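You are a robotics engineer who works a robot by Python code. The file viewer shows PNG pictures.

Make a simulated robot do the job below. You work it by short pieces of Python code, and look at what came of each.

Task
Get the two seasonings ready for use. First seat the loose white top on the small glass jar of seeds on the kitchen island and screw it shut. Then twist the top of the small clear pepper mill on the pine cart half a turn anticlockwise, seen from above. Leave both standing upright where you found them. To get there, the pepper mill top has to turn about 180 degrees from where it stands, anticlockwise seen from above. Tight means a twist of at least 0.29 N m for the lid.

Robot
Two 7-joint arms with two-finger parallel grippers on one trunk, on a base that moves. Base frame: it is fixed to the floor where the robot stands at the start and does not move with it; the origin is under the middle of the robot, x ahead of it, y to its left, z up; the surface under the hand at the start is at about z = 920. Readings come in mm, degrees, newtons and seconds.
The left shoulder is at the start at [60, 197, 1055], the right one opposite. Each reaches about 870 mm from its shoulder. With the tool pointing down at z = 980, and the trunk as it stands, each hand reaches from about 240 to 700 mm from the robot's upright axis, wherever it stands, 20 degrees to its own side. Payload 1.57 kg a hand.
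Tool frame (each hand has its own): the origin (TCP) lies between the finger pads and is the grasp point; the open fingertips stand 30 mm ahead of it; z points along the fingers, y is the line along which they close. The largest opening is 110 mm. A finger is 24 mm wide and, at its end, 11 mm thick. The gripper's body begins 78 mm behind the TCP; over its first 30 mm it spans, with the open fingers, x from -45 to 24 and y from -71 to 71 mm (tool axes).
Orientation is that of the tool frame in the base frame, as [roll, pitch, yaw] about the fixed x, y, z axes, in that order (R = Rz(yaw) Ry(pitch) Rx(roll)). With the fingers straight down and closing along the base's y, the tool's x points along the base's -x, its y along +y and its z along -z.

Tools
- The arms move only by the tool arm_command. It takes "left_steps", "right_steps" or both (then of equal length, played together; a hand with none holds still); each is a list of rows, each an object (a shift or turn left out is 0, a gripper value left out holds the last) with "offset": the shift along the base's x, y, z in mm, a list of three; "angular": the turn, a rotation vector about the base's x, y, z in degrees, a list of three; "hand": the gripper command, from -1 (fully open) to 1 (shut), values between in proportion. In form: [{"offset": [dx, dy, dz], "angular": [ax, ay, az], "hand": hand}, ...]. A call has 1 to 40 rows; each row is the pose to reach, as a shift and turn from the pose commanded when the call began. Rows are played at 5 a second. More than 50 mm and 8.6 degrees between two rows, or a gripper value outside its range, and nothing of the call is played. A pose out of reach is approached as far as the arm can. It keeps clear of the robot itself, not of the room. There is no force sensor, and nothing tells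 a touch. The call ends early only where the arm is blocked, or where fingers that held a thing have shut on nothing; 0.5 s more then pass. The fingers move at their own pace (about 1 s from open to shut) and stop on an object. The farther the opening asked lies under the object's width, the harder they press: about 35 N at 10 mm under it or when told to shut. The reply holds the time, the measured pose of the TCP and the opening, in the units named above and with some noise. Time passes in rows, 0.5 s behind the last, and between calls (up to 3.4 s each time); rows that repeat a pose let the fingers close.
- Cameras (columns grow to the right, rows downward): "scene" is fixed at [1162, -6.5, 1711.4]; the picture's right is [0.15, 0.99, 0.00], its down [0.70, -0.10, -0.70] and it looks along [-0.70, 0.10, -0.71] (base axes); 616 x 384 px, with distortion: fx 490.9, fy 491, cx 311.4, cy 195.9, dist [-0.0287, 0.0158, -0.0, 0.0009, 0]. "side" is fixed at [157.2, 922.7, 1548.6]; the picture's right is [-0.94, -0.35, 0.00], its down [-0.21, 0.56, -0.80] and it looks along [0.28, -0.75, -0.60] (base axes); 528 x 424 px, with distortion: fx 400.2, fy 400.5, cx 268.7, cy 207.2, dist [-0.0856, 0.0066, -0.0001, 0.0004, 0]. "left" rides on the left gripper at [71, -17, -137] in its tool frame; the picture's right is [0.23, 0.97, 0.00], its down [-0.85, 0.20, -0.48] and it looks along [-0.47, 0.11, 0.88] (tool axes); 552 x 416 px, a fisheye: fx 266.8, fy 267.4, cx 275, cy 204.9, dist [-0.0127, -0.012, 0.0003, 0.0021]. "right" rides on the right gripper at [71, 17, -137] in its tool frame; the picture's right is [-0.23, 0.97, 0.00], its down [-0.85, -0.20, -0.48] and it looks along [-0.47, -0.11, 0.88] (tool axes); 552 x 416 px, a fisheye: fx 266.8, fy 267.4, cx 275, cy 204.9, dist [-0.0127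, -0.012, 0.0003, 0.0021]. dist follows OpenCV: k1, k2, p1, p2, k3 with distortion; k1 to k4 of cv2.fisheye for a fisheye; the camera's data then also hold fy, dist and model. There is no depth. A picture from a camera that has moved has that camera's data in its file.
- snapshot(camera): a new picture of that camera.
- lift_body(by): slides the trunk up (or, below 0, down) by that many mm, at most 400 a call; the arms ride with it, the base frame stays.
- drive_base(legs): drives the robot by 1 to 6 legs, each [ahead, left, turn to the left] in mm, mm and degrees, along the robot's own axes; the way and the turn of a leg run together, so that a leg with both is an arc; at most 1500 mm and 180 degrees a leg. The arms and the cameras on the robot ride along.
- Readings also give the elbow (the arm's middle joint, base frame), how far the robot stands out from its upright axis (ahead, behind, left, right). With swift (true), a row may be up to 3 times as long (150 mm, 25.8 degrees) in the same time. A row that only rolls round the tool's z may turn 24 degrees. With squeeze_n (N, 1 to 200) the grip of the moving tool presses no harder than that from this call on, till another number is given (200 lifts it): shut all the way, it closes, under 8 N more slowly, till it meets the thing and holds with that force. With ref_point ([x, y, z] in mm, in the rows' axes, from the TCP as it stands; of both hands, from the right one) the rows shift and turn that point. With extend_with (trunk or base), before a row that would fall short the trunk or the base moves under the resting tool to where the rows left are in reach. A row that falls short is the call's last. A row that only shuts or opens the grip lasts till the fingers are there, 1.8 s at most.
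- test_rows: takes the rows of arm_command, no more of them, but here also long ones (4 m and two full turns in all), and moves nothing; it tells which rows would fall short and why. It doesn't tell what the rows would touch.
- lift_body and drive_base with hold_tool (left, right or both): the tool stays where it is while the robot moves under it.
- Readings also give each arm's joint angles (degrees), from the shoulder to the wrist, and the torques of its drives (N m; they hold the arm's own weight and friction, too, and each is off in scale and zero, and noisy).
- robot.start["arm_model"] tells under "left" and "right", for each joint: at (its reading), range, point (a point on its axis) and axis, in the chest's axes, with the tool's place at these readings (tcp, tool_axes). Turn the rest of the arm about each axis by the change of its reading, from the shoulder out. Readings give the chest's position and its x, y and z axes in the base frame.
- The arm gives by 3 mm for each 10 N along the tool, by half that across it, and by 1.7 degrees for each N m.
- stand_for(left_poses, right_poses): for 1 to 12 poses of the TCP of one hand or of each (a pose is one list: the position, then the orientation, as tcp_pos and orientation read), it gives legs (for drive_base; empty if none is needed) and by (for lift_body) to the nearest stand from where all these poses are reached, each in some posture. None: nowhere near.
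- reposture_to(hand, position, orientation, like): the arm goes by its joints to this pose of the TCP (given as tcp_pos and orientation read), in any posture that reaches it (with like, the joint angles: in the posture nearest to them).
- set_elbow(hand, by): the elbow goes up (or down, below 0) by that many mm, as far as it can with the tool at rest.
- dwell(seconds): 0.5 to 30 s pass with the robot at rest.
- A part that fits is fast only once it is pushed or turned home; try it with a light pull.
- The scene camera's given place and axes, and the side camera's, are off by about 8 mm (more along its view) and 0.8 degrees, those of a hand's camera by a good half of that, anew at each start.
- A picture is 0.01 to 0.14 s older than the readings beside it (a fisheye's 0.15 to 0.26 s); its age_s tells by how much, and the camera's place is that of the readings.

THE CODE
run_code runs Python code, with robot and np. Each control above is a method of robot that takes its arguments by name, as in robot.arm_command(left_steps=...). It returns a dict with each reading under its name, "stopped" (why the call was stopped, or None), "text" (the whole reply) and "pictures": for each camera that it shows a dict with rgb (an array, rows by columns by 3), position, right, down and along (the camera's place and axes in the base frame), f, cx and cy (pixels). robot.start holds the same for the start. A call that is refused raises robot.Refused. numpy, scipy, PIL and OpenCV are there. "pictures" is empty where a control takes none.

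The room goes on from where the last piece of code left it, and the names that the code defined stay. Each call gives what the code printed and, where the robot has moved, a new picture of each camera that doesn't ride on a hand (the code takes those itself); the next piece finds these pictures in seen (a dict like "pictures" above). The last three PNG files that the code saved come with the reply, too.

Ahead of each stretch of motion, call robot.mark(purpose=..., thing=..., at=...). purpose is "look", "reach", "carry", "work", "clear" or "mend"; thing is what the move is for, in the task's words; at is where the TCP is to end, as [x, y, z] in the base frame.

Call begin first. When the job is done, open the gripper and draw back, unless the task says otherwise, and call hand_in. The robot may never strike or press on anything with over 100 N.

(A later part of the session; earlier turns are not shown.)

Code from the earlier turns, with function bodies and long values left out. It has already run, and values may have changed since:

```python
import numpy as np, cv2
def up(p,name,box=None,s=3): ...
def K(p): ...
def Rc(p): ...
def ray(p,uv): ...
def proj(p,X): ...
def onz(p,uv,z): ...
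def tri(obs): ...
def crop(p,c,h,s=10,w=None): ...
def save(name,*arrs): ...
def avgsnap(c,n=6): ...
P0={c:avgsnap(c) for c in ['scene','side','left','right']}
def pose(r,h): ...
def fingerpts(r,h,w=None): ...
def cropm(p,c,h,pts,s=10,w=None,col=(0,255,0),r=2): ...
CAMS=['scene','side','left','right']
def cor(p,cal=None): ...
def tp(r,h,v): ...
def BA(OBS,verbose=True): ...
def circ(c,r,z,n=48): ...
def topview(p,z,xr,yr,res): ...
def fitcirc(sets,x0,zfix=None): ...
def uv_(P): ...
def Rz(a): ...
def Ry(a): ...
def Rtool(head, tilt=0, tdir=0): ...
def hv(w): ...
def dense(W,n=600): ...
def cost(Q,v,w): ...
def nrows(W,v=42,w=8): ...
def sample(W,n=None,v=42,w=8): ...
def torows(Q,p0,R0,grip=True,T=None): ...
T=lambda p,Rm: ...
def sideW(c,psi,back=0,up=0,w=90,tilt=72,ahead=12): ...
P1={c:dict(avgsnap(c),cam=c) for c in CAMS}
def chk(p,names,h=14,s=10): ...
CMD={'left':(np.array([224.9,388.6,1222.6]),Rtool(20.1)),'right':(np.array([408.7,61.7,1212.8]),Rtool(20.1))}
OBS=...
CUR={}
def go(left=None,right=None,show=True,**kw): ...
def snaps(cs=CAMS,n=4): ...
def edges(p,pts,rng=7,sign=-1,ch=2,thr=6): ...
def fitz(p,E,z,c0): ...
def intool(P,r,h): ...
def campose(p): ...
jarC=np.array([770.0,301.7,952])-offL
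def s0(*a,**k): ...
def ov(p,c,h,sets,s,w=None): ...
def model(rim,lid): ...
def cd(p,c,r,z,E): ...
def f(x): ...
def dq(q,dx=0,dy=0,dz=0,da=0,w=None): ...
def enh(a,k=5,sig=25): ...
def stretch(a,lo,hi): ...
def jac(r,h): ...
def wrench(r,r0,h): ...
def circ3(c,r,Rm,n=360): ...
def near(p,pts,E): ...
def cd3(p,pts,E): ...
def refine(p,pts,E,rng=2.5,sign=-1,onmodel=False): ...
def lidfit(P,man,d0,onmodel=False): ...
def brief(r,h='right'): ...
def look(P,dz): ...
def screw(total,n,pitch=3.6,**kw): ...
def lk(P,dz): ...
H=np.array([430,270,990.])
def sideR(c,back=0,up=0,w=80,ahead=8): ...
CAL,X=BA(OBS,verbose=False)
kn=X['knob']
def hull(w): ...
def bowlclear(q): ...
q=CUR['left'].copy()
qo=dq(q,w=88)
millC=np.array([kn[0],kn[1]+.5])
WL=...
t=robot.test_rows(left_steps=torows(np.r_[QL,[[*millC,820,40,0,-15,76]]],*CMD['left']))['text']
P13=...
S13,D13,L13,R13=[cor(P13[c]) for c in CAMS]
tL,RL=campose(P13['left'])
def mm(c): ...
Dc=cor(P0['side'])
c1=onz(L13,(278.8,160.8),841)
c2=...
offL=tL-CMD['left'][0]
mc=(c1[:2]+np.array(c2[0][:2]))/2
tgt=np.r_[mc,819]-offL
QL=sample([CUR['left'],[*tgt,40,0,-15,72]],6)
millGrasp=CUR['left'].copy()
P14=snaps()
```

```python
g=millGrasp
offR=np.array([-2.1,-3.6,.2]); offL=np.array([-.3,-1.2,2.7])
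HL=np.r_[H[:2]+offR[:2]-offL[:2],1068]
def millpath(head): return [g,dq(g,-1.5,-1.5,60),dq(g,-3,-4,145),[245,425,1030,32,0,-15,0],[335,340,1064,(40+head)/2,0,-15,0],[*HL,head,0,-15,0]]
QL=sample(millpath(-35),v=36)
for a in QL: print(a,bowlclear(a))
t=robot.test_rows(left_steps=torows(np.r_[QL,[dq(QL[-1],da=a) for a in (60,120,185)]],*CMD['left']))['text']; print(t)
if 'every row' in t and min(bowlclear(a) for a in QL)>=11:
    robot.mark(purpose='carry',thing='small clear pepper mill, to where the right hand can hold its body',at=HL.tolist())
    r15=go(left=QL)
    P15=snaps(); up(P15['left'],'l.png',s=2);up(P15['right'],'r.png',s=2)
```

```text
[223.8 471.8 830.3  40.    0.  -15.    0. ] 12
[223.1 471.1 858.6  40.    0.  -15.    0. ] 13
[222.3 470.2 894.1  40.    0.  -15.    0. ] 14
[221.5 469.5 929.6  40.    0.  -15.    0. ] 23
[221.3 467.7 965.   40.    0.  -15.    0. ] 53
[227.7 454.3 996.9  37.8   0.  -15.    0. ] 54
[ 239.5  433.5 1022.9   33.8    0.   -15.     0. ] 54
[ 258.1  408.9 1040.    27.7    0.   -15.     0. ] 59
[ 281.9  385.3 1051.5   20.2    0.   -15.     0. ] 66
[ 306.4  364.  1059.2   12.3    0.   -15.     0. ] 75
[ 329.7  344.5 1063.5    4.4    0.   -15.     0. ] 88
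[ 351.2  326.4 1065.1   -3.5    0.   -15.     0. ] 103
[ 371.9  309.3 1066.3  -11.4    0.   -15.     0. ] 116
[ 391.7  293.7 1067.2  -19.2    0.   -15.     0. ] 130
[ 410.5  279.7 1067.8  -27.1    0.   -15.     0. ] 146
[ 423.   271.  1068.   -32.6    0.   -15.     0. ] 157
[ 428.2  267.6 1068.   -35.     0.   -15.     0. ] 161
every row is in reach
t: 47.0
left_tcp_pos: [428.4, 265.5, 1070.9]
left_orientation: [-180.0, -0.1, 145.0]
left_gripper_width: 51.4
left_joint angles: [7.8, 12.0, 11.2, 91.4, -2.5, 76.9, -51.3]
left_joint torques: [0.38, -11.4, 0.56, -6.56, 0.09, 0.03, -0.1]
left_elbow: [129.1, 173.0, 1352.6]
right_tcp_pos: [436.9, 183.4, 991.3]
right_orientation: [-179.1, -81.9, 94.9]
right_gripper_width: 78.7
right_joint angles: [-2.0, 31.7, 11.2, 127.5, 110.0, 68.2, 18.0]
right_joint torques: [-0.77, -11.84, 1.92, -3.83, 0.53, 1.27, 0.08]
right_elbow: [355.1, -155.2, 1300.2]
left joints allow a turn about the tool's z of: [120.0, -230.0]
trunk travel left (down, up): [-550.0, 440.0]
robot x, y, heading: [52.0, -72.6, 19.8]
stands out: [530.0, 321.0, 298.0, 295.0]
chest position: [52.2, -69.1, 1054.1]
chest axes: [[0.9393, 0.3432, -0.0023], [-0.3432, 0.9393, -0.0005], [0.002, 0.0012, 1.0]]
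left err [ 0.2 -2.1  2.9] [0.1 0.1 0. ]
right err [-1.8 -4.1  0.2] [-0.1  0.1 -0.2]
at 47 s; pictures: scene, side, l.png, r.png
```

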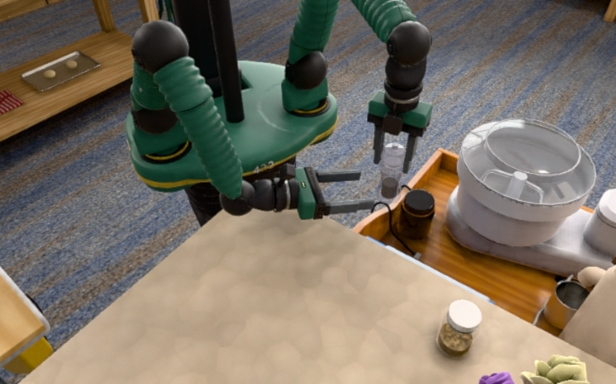

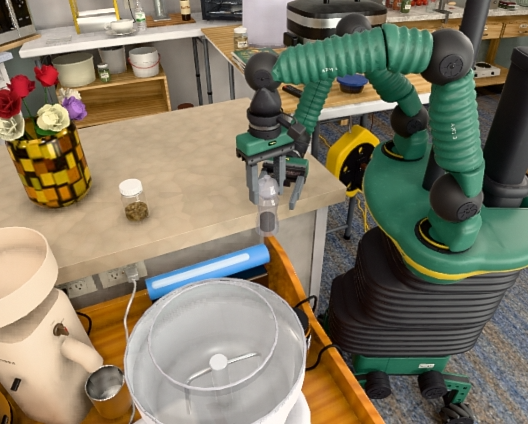

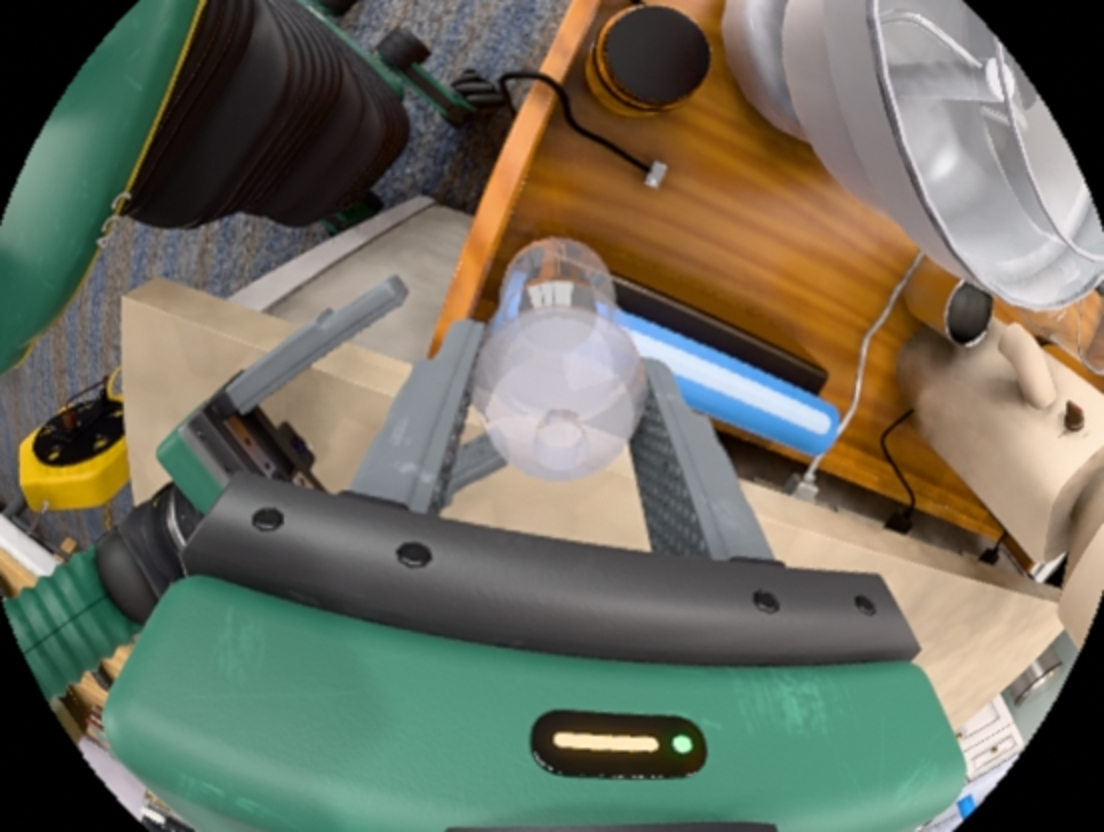

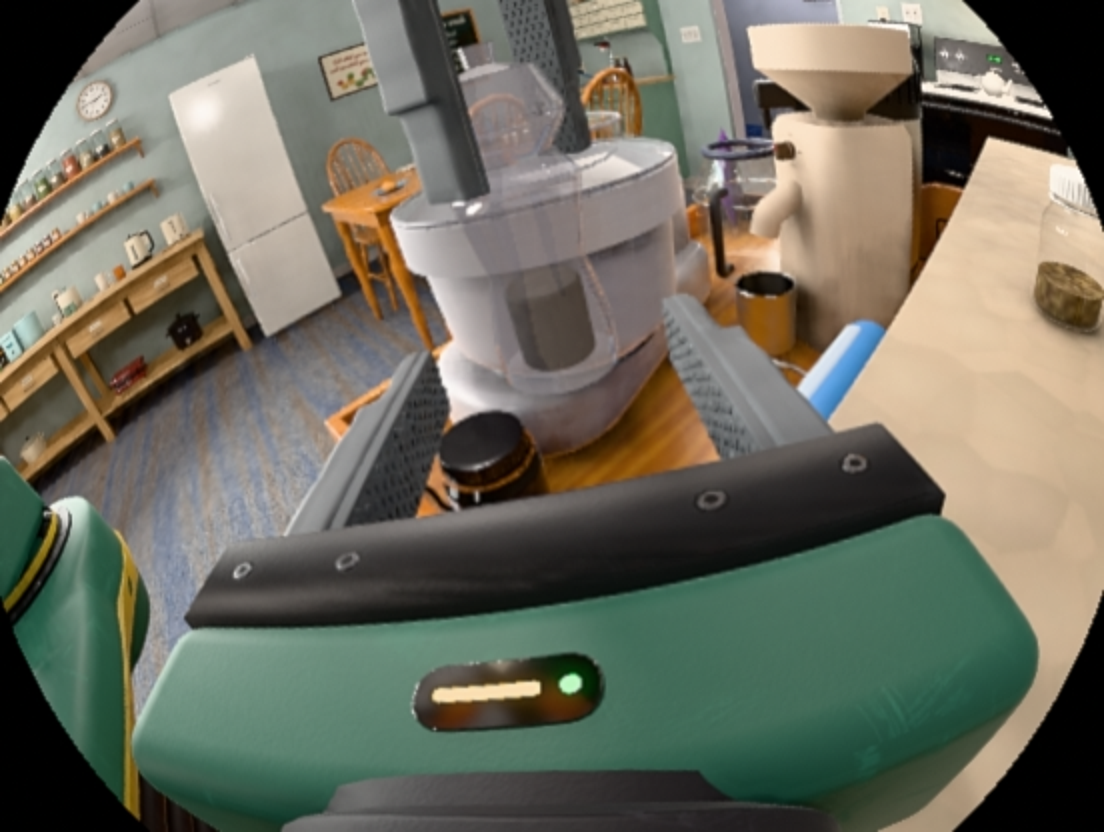

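```python
S15,D15,L15,R15=[cor(P15[c]) for c in CAMS]
tL,RL=campose(P15['left']);tR,RR=campose(P15['right']); print(tL,tR)
def profile(p,c,z0,z1,w=50,res=.18):
    d=np.array(c[:2])-p['position'][:2]; d/=np.linalg.norm(d); e=np.array([d[1],-d[0],0])
    ss=np.arange(-w,w,res); zs=np.arange(z1,z0,-res); ZZ,SS=np.meshgrid(zs,ss,indexing='ij')
    Pn=np.array([c[0],c[1],0])+SS.reshape(-1,1)*e+ZZ.reshape(-1,1)*[0,0,1]
    uv=proj(p,Pn).astype(np.float32)
    a=cv2.remap(np.asarray(p['rgb'],np.uint8),uv[:,0].reshape(ZZ.shape),uv[:,1].reshape(ZZ.shape),cv2.INTER_CUBIC)
    for z in range(int(z0//10+1)*10,int(z1),10):
        Y=int((z1-z)/res); cv2.line(a,(0,Y),(8,Y),(255,0,0),1); cv2.putText(a,str(z),(10,Y+4),0,.4,(255,0,0),1)
        for s_ in (-30,0,30): cv2.circle(a,(int((s_+w)/res),Y),1,(0,255,0),-1)
    for s_ in range(-40,50,10):
        Xp=int((s_+w)/res); cv2.line(a,(Xp,0),(Xp,8),(255,0,0),1); cv2.putText(a,str(s_),(Xp-10,20),0,.4,(255,0,0),1)
    return a
dif=dict(R15); dif['rgb']=np.clip(128+4*(R15['rgb'].astype(float)-R13['rgb']),0,255).astype(np.uint8)
save('a1.png',profile(R15,tL,925,1105),profile(dif,tL,925,1105))
save('a2.png',profile(S15,tL,915,1115),profile(D15,tL,915,1115))
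```

```text
[ 427.9  266.  1070.3] [435.4 183.9 992.2]
at 47 s; pictures: a1.png, a2.png
```

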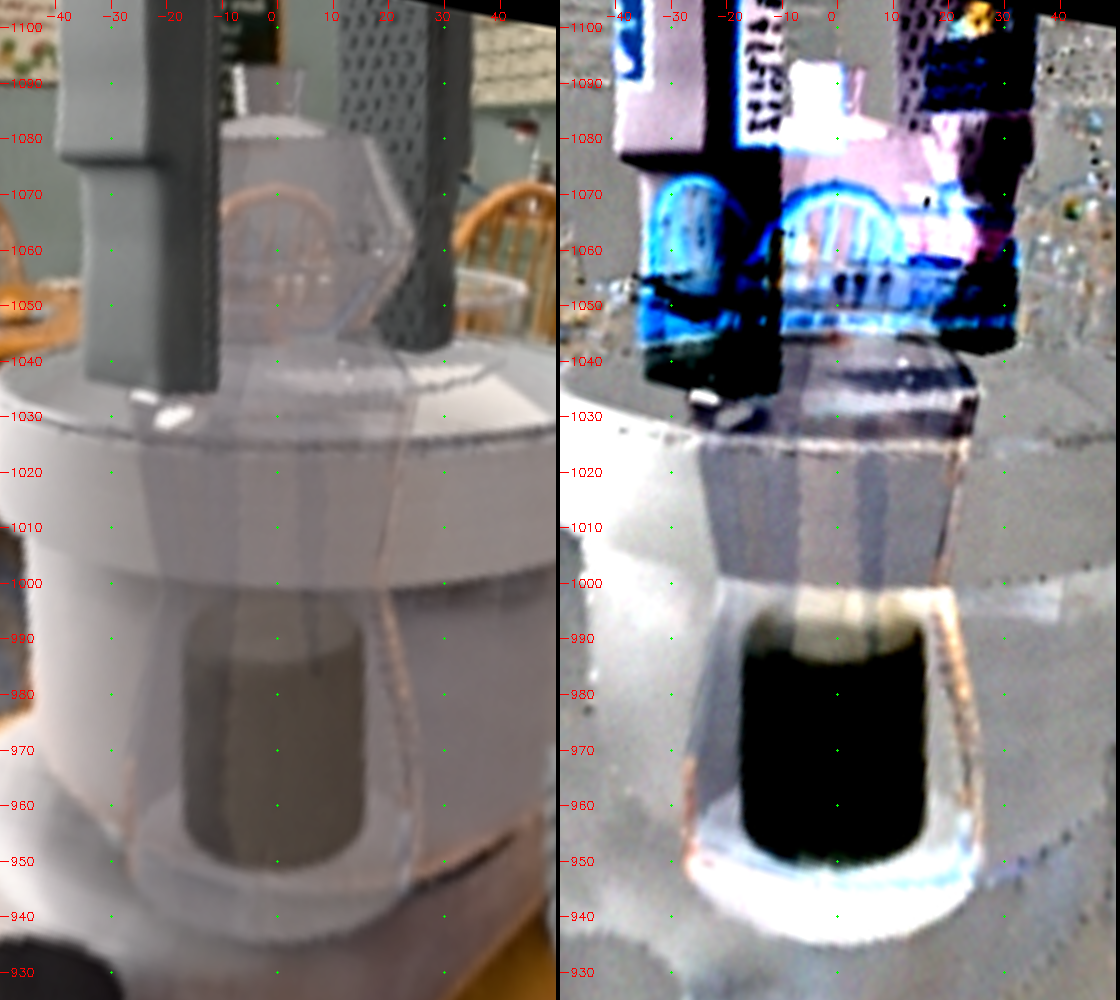

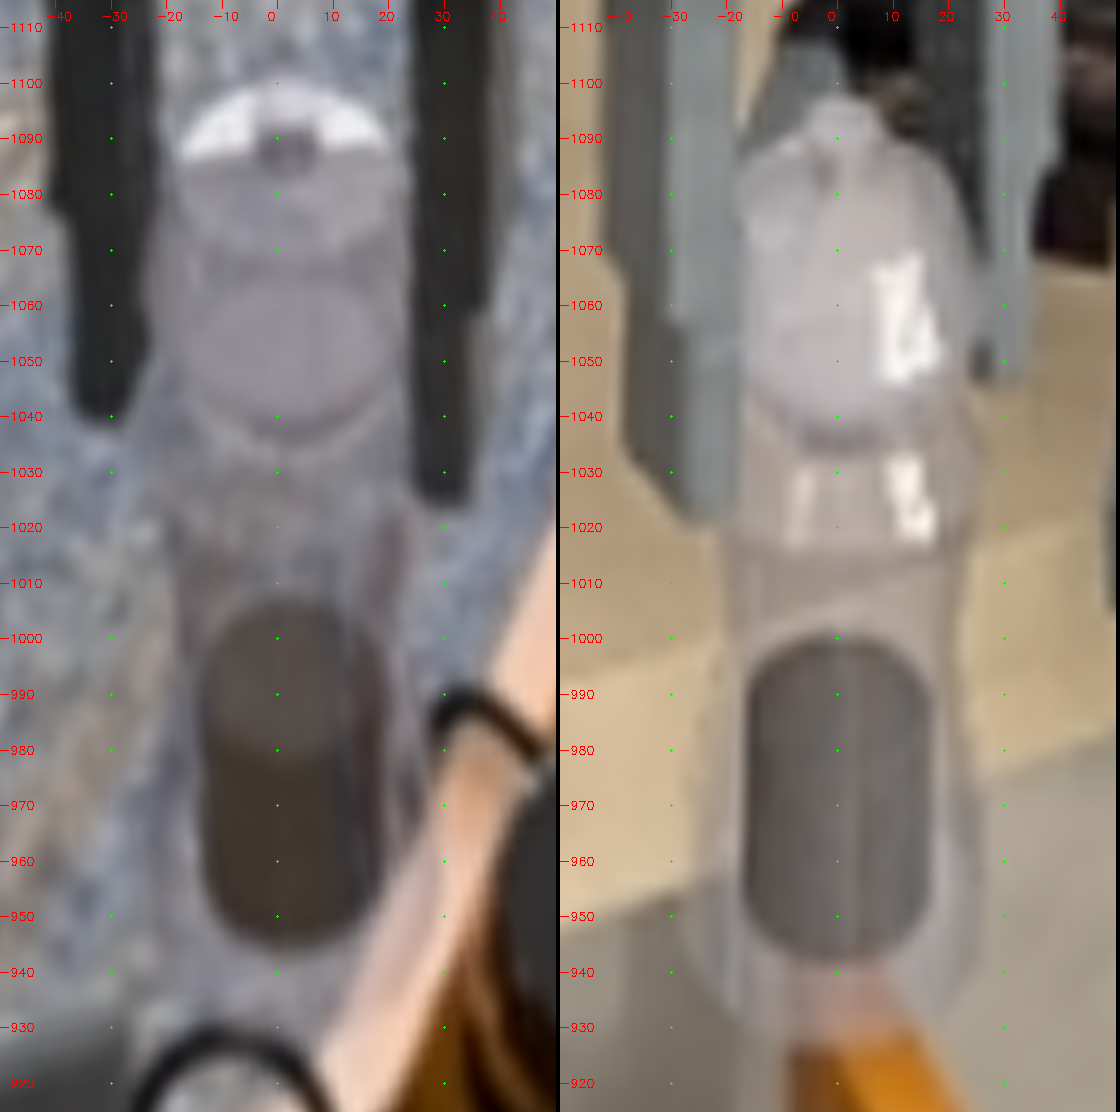

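```python
H2=np.array([430.3,270.3,1000.5])
robot.mark(purpose='reach',thing='body of the small clear pepper mill',at=sideR(H2)[:3])
QR=sample([CUR['right'],sideR(H2,35,-2,78),sideR(H2,0,0,70)],5)
r16=go(right=np.r_[QR,[QR[-1],dq(QR[-1],w=0)]],squeeze_n=33)
P16=snaps(); up(P16['right'],'r.png',s=2)
save('a1.png',crop(P16['right'],(262,135),125,4,80),crop(P16['left'],(279,175),70,7,70))
```

```text
t: 49.4
left_tcp_pos: [428.8, 265.9, 1071.1]
left_orientation: [179.7, -0.1, 145.1]
left_gripper_width: 51.4
left_joint angles: [7.7, 11.8, 11.2, 91.5, -2.6, 76.6, -51.1]
left_joint torques: [0.16, -10.66, 0.1, -5.78, 0.01, 0.74, -0.14]
left_elbow: [130.2, 173.2, 1351.8]
right_tcp_pos: [427.7, 259.1, 1002.5]
right_orientation: [178.9, -81.9, 97.3]
right_gripper_width: 46.3
right_joint angles: [-8.9, 34.5, 15.7, 118.7, 117.0, 59.9, 19.9]
right_joint torques: [0.44, -13.6, 1.27, -5.64, 1.07, 1.23, 0.08]
right_elbow: [350.4, -127.8, 1292.3]
right joints allow a turn about the tool's z of: [240.0, -170.0]
trunk travel left (down, up): [-550.0, 440.0]
robot x, y, heading: [52.0, -72.6, 19.8]
stands out: [530.0, 321.0, 298.0, 295.0]
chest position: [52.2, -68.9, 1054.1]
chest axes: [[0.9393, 0.3432, -0.0024], [-0.3432, 0.9393, -0.0007], [0.002, 0.0014, 1.0]]
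left err [ 0.6 -1.7  3.1] [ 0.3 -0.1  0.1]
right err [-3.4 -3.3  0.9] [-0.1 -0.2  0.2]
at 49 s; pictures: scene, side, r.png, a1.png
```

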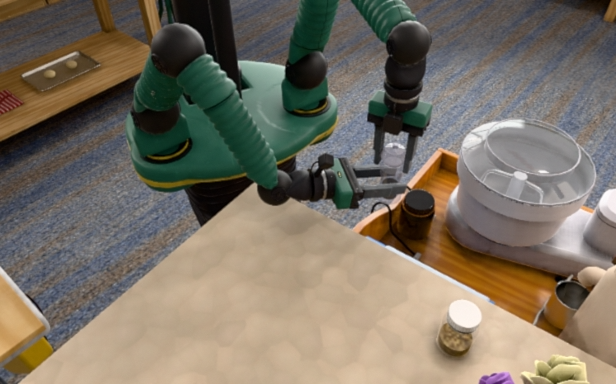

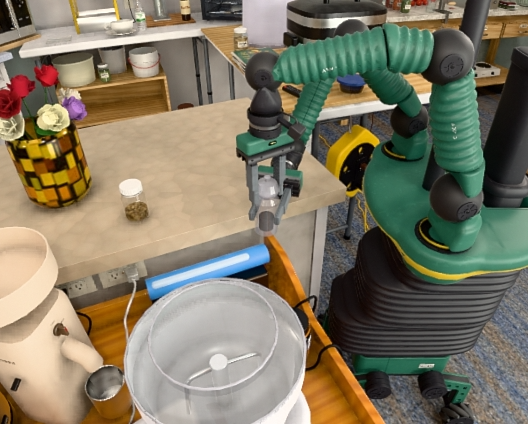

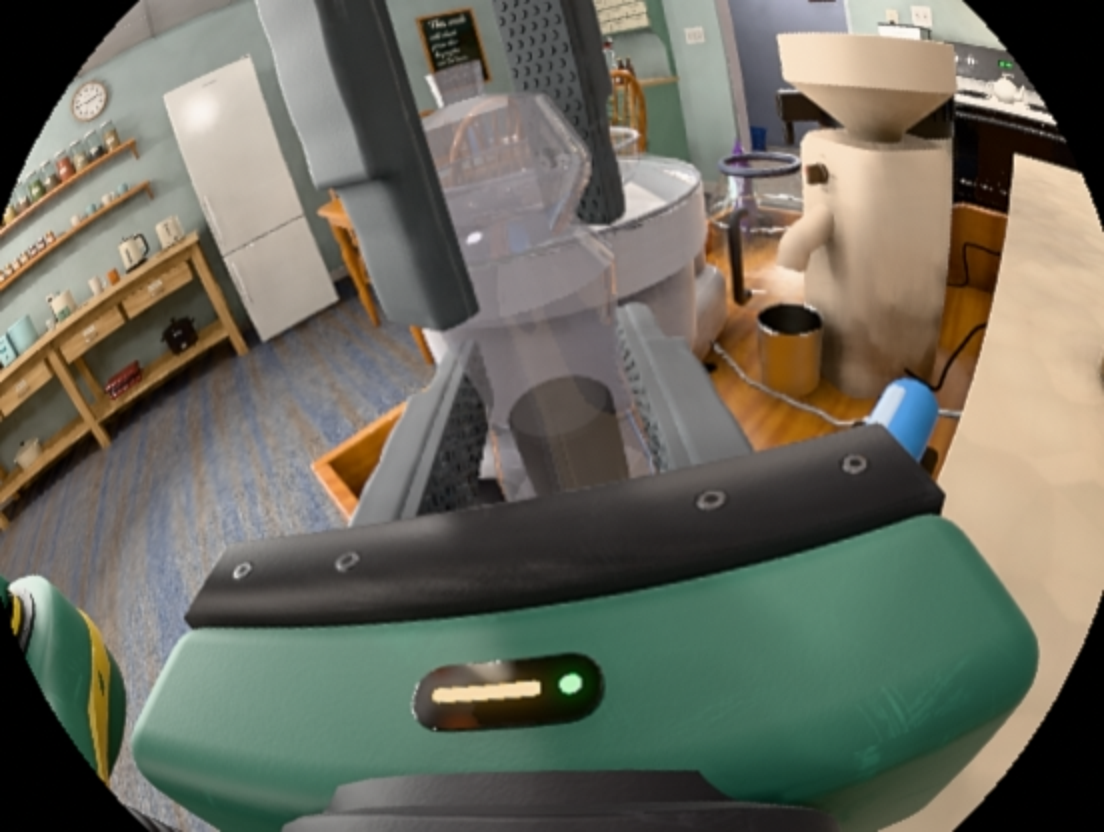

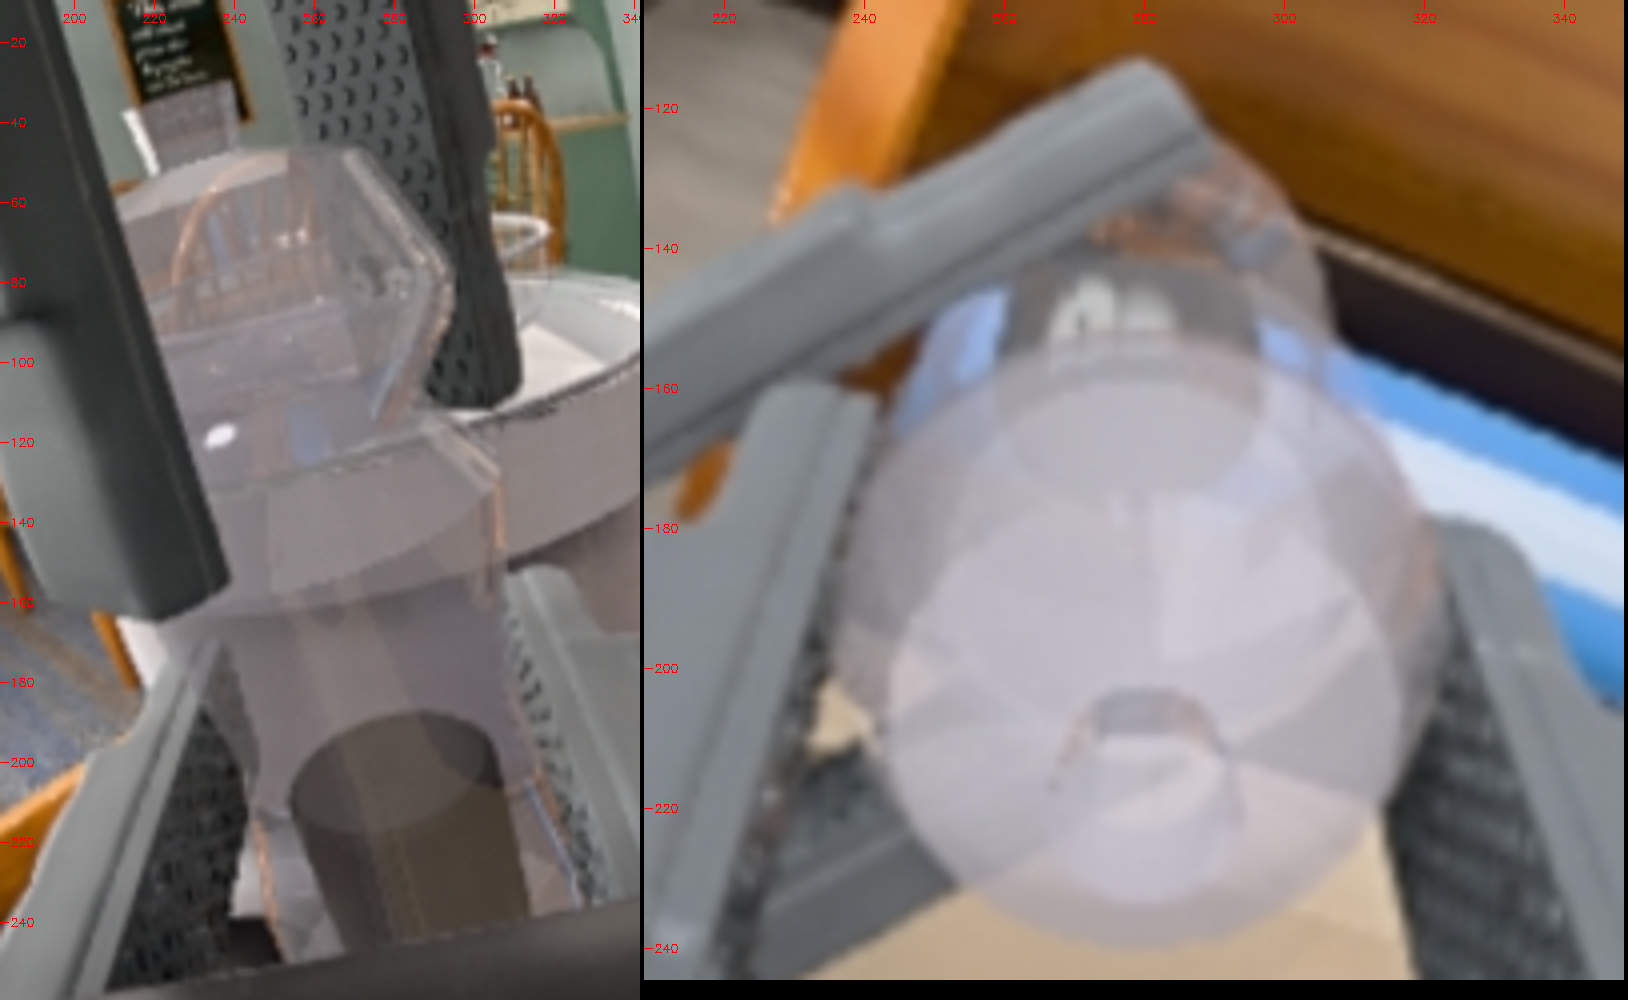

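```python
robot.mark(purpose='work',thing='twist the top of the small clear pepper mill half a turn anticlockwise',at=CUR['left'][:3].tolist())
tw0=CUR['left'].copy()
r=go(left=[dq(tw0,da=a) for a in (5,15,27,39,50)],show=False); brief(r,'left'); r17=r; P17=snaps(['left','right'])
if abs(r['left_joint torques'][6]+.08)<.65 and not r['stopped']:
    r=go(left=[dq(tw0,da=a) for a in (60,72,84,96,108,120,132,144,156,167,176,181)],show=False); brief(r,'left')
r18=r; print(r['left_orientation'],r['right_orientation'],r['right_gripper_width'])
P18=snaps()
save('a1.png',crop(P16['right'],(262,135),125,3,90),crop(P17['right'],(262,135),125,3,90),crop(P18['right'],(262,135),125,3,90))
save('a2.png',crop(P16['left'],(279,175),70,5,56),crop(P17['left'],(279,175),70,5,56),crop(P18['left'],(279,175),70,5,56))
```

```text
cmd [ 428.2  267.6 1068.    15. ] err [ 0.5 -0.7  3.8] [-0.2 -0.1 -0. ] w 51.4 R [1.19, -13.42, 1.02, -5.77, 1.59, 0.73, 0.36] L [-0.98, -10.5, 0.31, -4.89, 0.41, 1.35, -0.06]
cmd [ 428.2  267.6 1068.   146. ] err [-1.8 -0.1  3.5] [ 0.3 -0.2 -0.1] w 51.4 R [-1.6, -13.54, 3.08, -5.16, 0.42, 1.44, -0.26] L [-1.12, -10.5, 0.64, -5.94, 0.82, 0.47, -0.05]
[-179.6, 0.0, -34.1] [-175.5, -81.8, 91.6] 45.7
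at 53 s; pictures: scene, side, a1.png, a2.png
```

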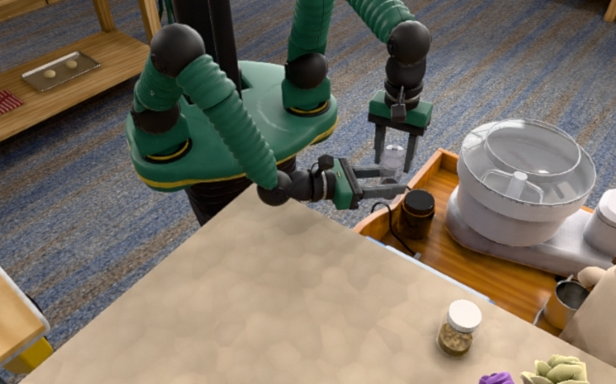

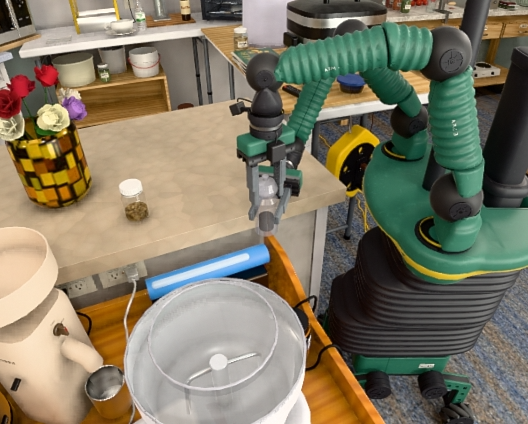

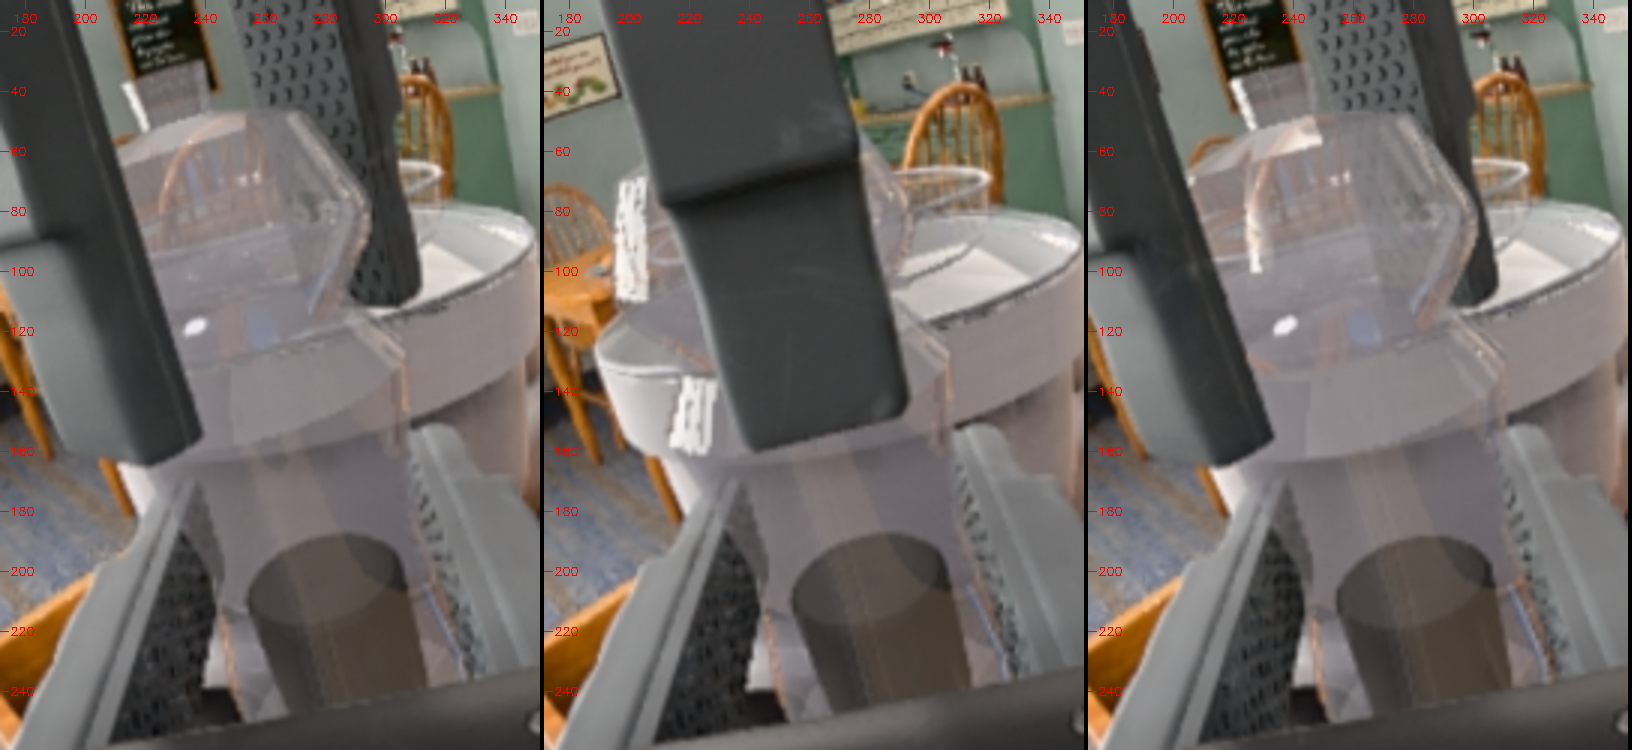

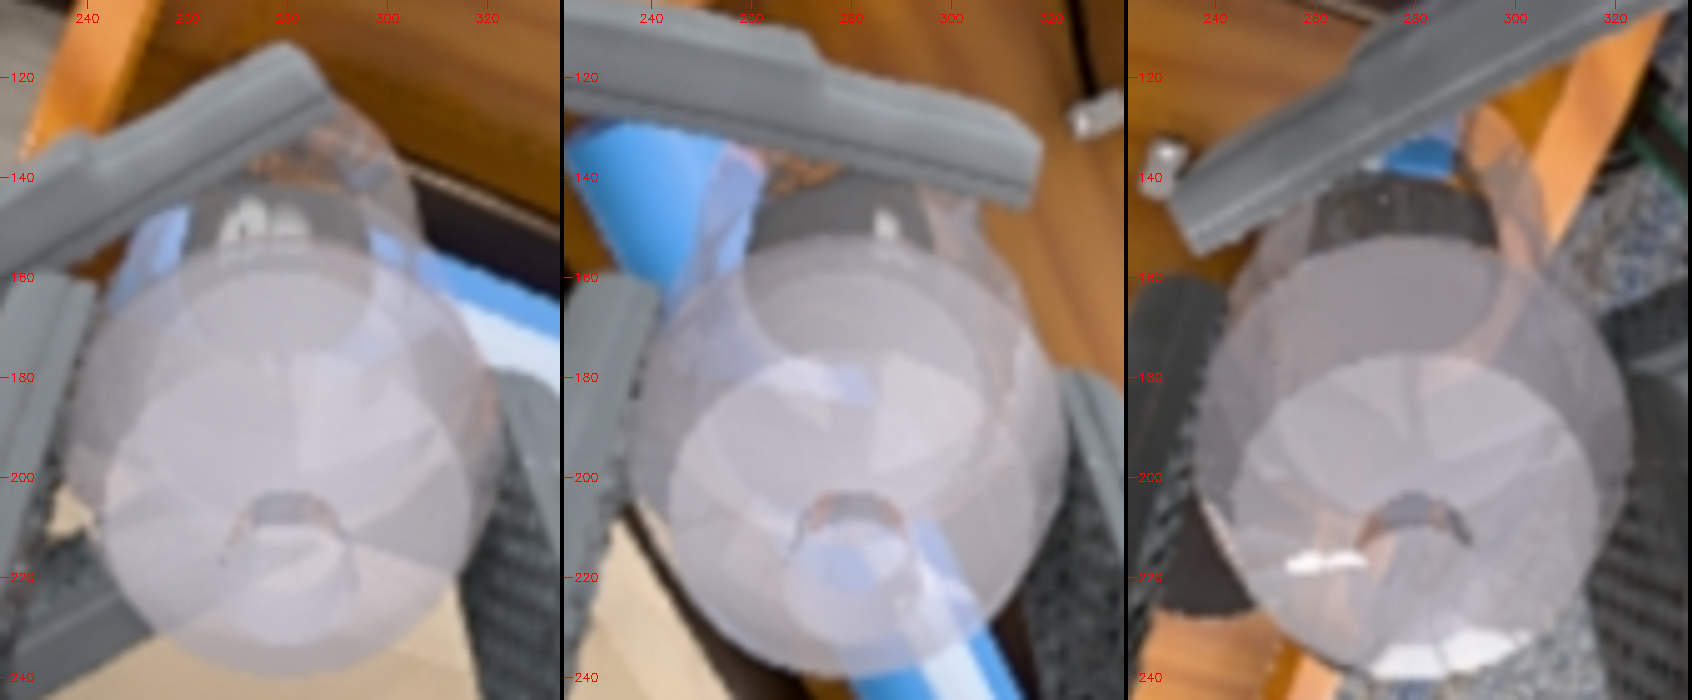

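```python
robot.mark(purpose='reach',thing='top of the small clear pepper mill, gripped anew so that the hand fits beside the mixer bowl',at=CUR['left'][:3].tolist())
q=dq(CUR['left'],w=74)
r=go(left=[q],show=False); brief(r,'left'); assert r['left_gripper_width']>70
Pa=snaps(['right'])
r19=go(left=[dq(q,da=-a) for a in (12,34,57,80,103,126,149,170,181)],show=False); brief(r19,'left')
P19=snaps()
save('a1.png',crop(P16['right'],(262,135),125,3,90),crop(Pa['right'],(262,135),125,3,90),crop(P19['right'],(262,135),125,3,90))
save('a2.png',crop(P15['left'],(279,175),70,6,70),crop(P19['left'],(279,175),70,6,70))
```

```text
cmd [ 428.2  267.6 1068.   146. ] err [-0.1 -1.1  2.9] [-0.2 -0.1 -0.2] w 74.5 R [-0.39, -13.7, 2.74, -4.98, 0.69, 1.67, 0.08] L [0.2, -10.36, -0.33, -6.36, 0.15, 0.06, -0.12]
cmd [ 428.2  267.6 1068.   -35. ] err [-0.3 -1.4  3.4] [-0.2  0.1 -0.3] w 74.5 R [-0.53, -14.01, 2.5, -5.15, 0.67, 1.64, 0.06] L [0.15, -10.42, 0.33, -5.92, 0.03, 0.03, -0.01]
at 56 s; pictures: scene, side, a1.png, a2.png
```

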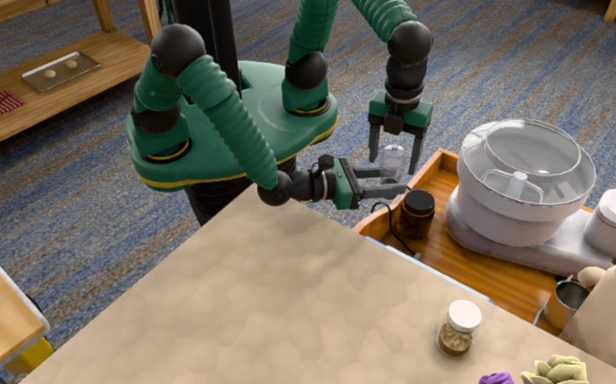

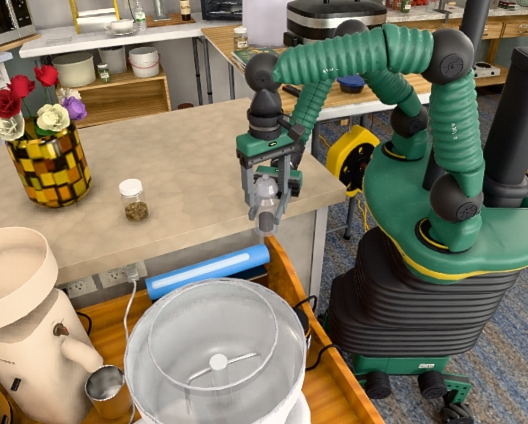

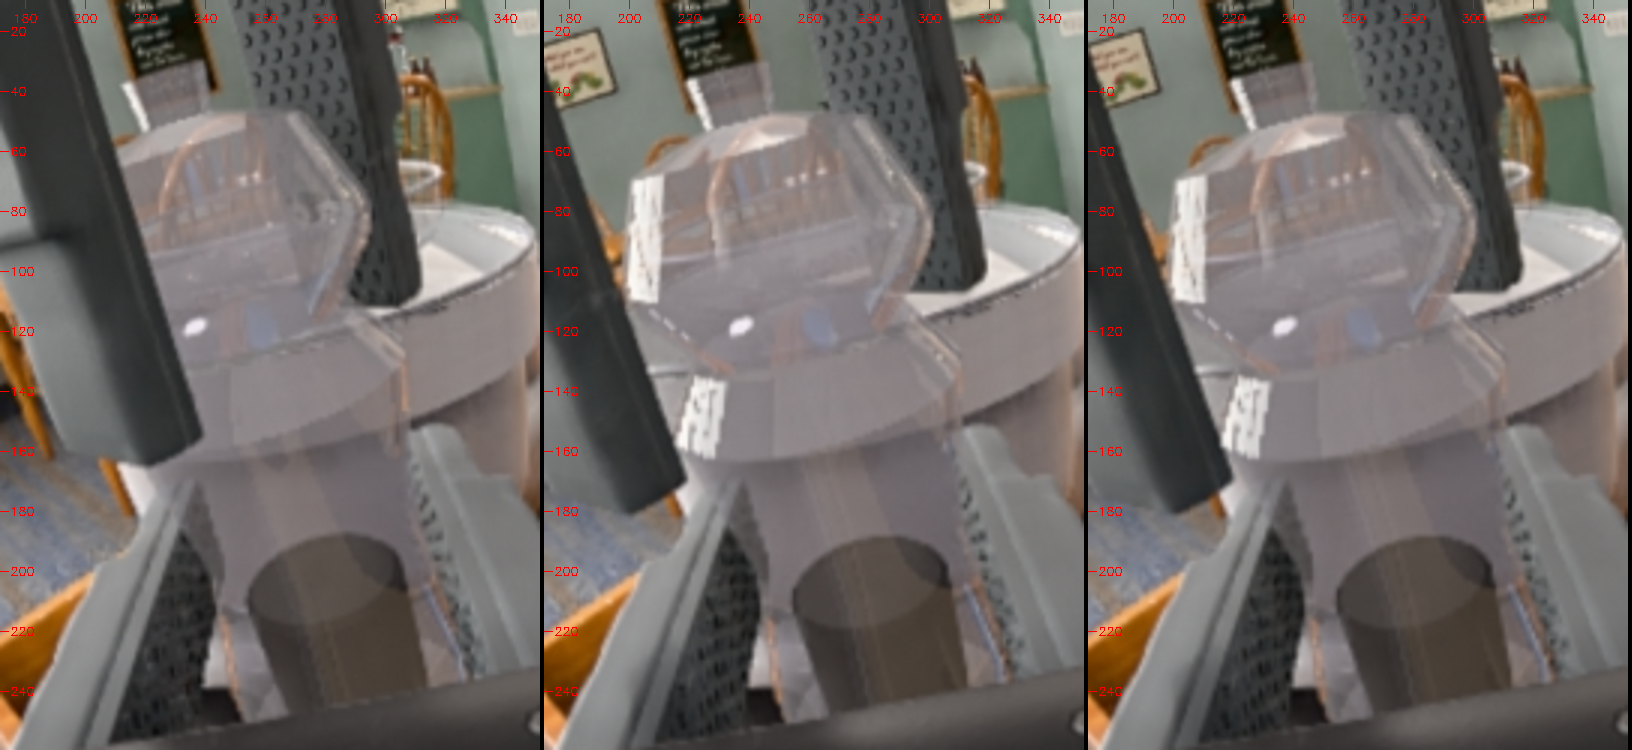

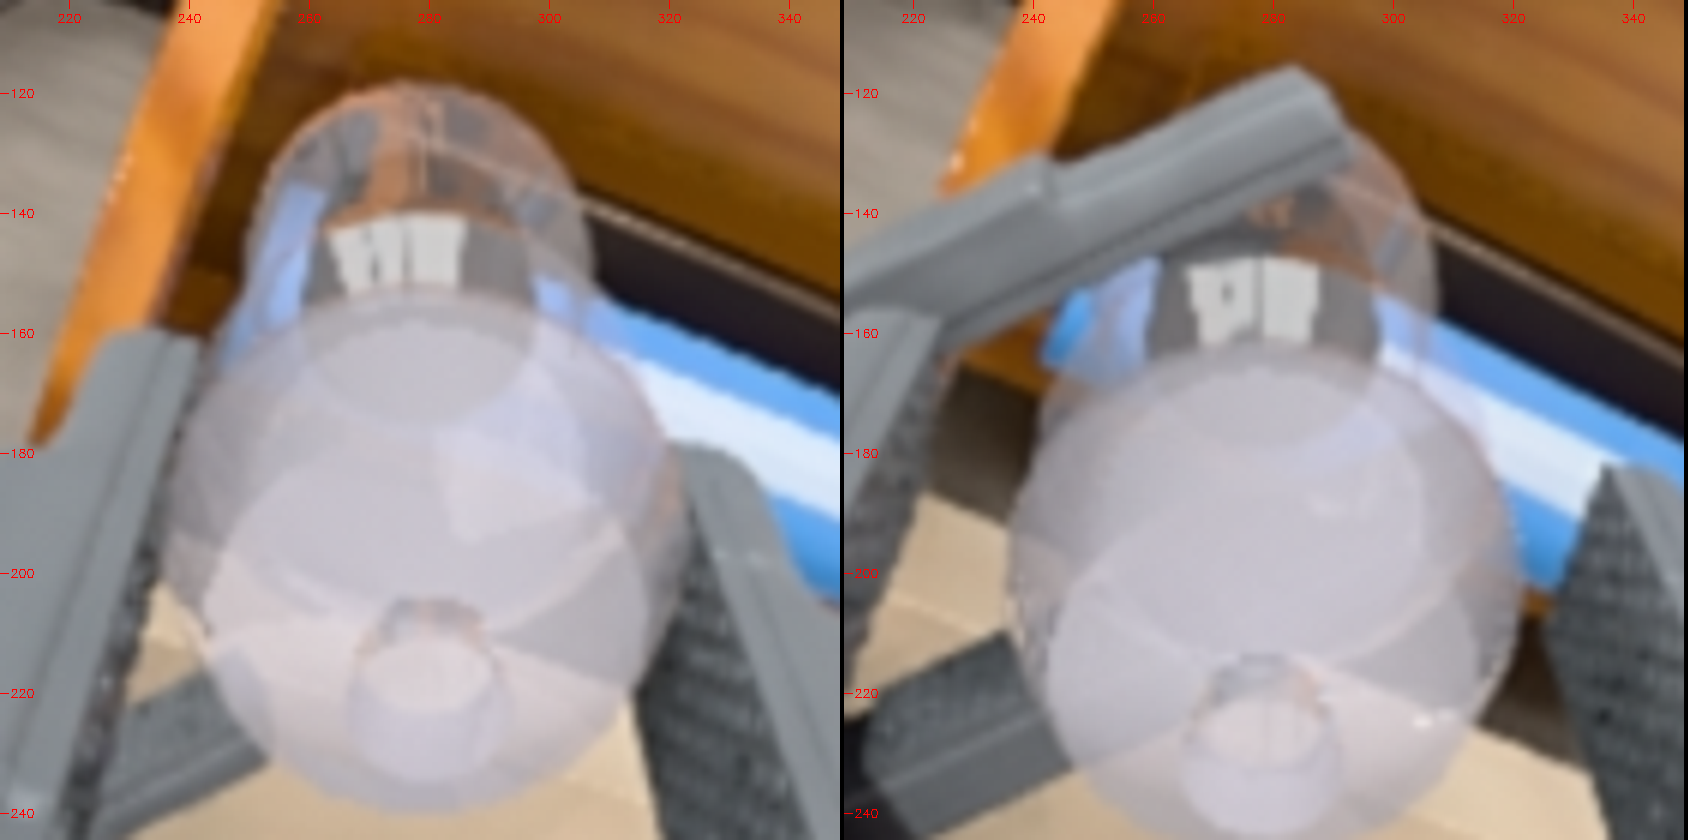

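```python
q=dq(CUR['left'],2.2,-2.1,0)
r=go(left=[dq(q,w=66),dq(q,w=0)],show=False); brief(r,'left'); assert 48<r['left_gripper_width']<54 and not r['stopped']
robot.mark(purpose='clear',thing='body of the small clear pepper mill',at=sideR(H2,85,15)[:3])
qo=dq(CUR['right'],w=80)
r20=go(right=np.r_[[qo],sample([qo,sideR(H2,45,3),sideR(H2,85,15)],4)],show=False); brief(r20); print(r20['left_gripper_width'])
P20=snaps()
tL,RL=campose(P20['left'])
save('a1.png',profile(cor(P20['right']),tL,925,1105,res=.22),profile(cor(P20['scene']),tL,925,1105,res=.22),profile(cor(P20['side']),tL,925,1105,res=.22))
assert r20['right_gripper_width']>75 and 48<r20['left_gripper_width']<54 and not r20['stopped']
g=dq(millGrasp,-2.2,-1.9,0)
W=[CUR['left'],[335,340,1064,2.5,0,-15,0],[245,425,1030,32,0,-15,0],dq(g,-1,-2,145),dq(g,0,0,75)]
QL=sample(W,v=36); print([bowlclear(a) for a in QL])
robot.mark(purpose='carry',thing='small clear pepper mill, back to where it stood on the pine cart',at=g[:3].tolist())
r21=go(left=QL,show=False); brief(r21,'left')
P21=snaps(); up(P21['left'],'l.png',s=2)
save('a2.png',crop(P14['left'],(279,175),75,6,70),crop(P21['left'],(279,175),75,6,70))
```

```text
cmd [ 430.4  265.5 1068.   -35. ] err [-0.2 -1.4  1.9] [-0.1  0.1  0.1] w 51.6 R [-0.32, -13.79, 1.99, -5.59, 0.81, 1.41, 0.13] L [0.93, -10.27, -0.19, -5.92, -0.02, 0.43, -0.14]
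cmd [ 440.   177.9 1016.6  -84. ] err [-1.8 -0.8  0.2] [-0.   0.1  0.4] w 79.9 R [-0.84, -11.9, 1.87, -4.22, 0.67, 1.15, 0.13] L [-0.01, -11.42, 0.41, -6.36, 0.01, 0.01, -0.06]
50.9
[157, 144, 129, 114, 100, 86, 74, 64, 58, 54, 54, 52, 21, 15, 14]
cmd [222.  470.3 891.1  40. ] err [-2.  -0.8  1.9] [-0.1  0.1  0.1] w 50.9 R [-0.7, -11.41, 1.54, -4.23, 0.63, 1.24, 0.07] L [-0.12, -12.12, -0.54, -5.27, 0.0, 0.1, -0.05]
at 64 s; pictures: scene, side, a1.png, l.png, a2.png
```

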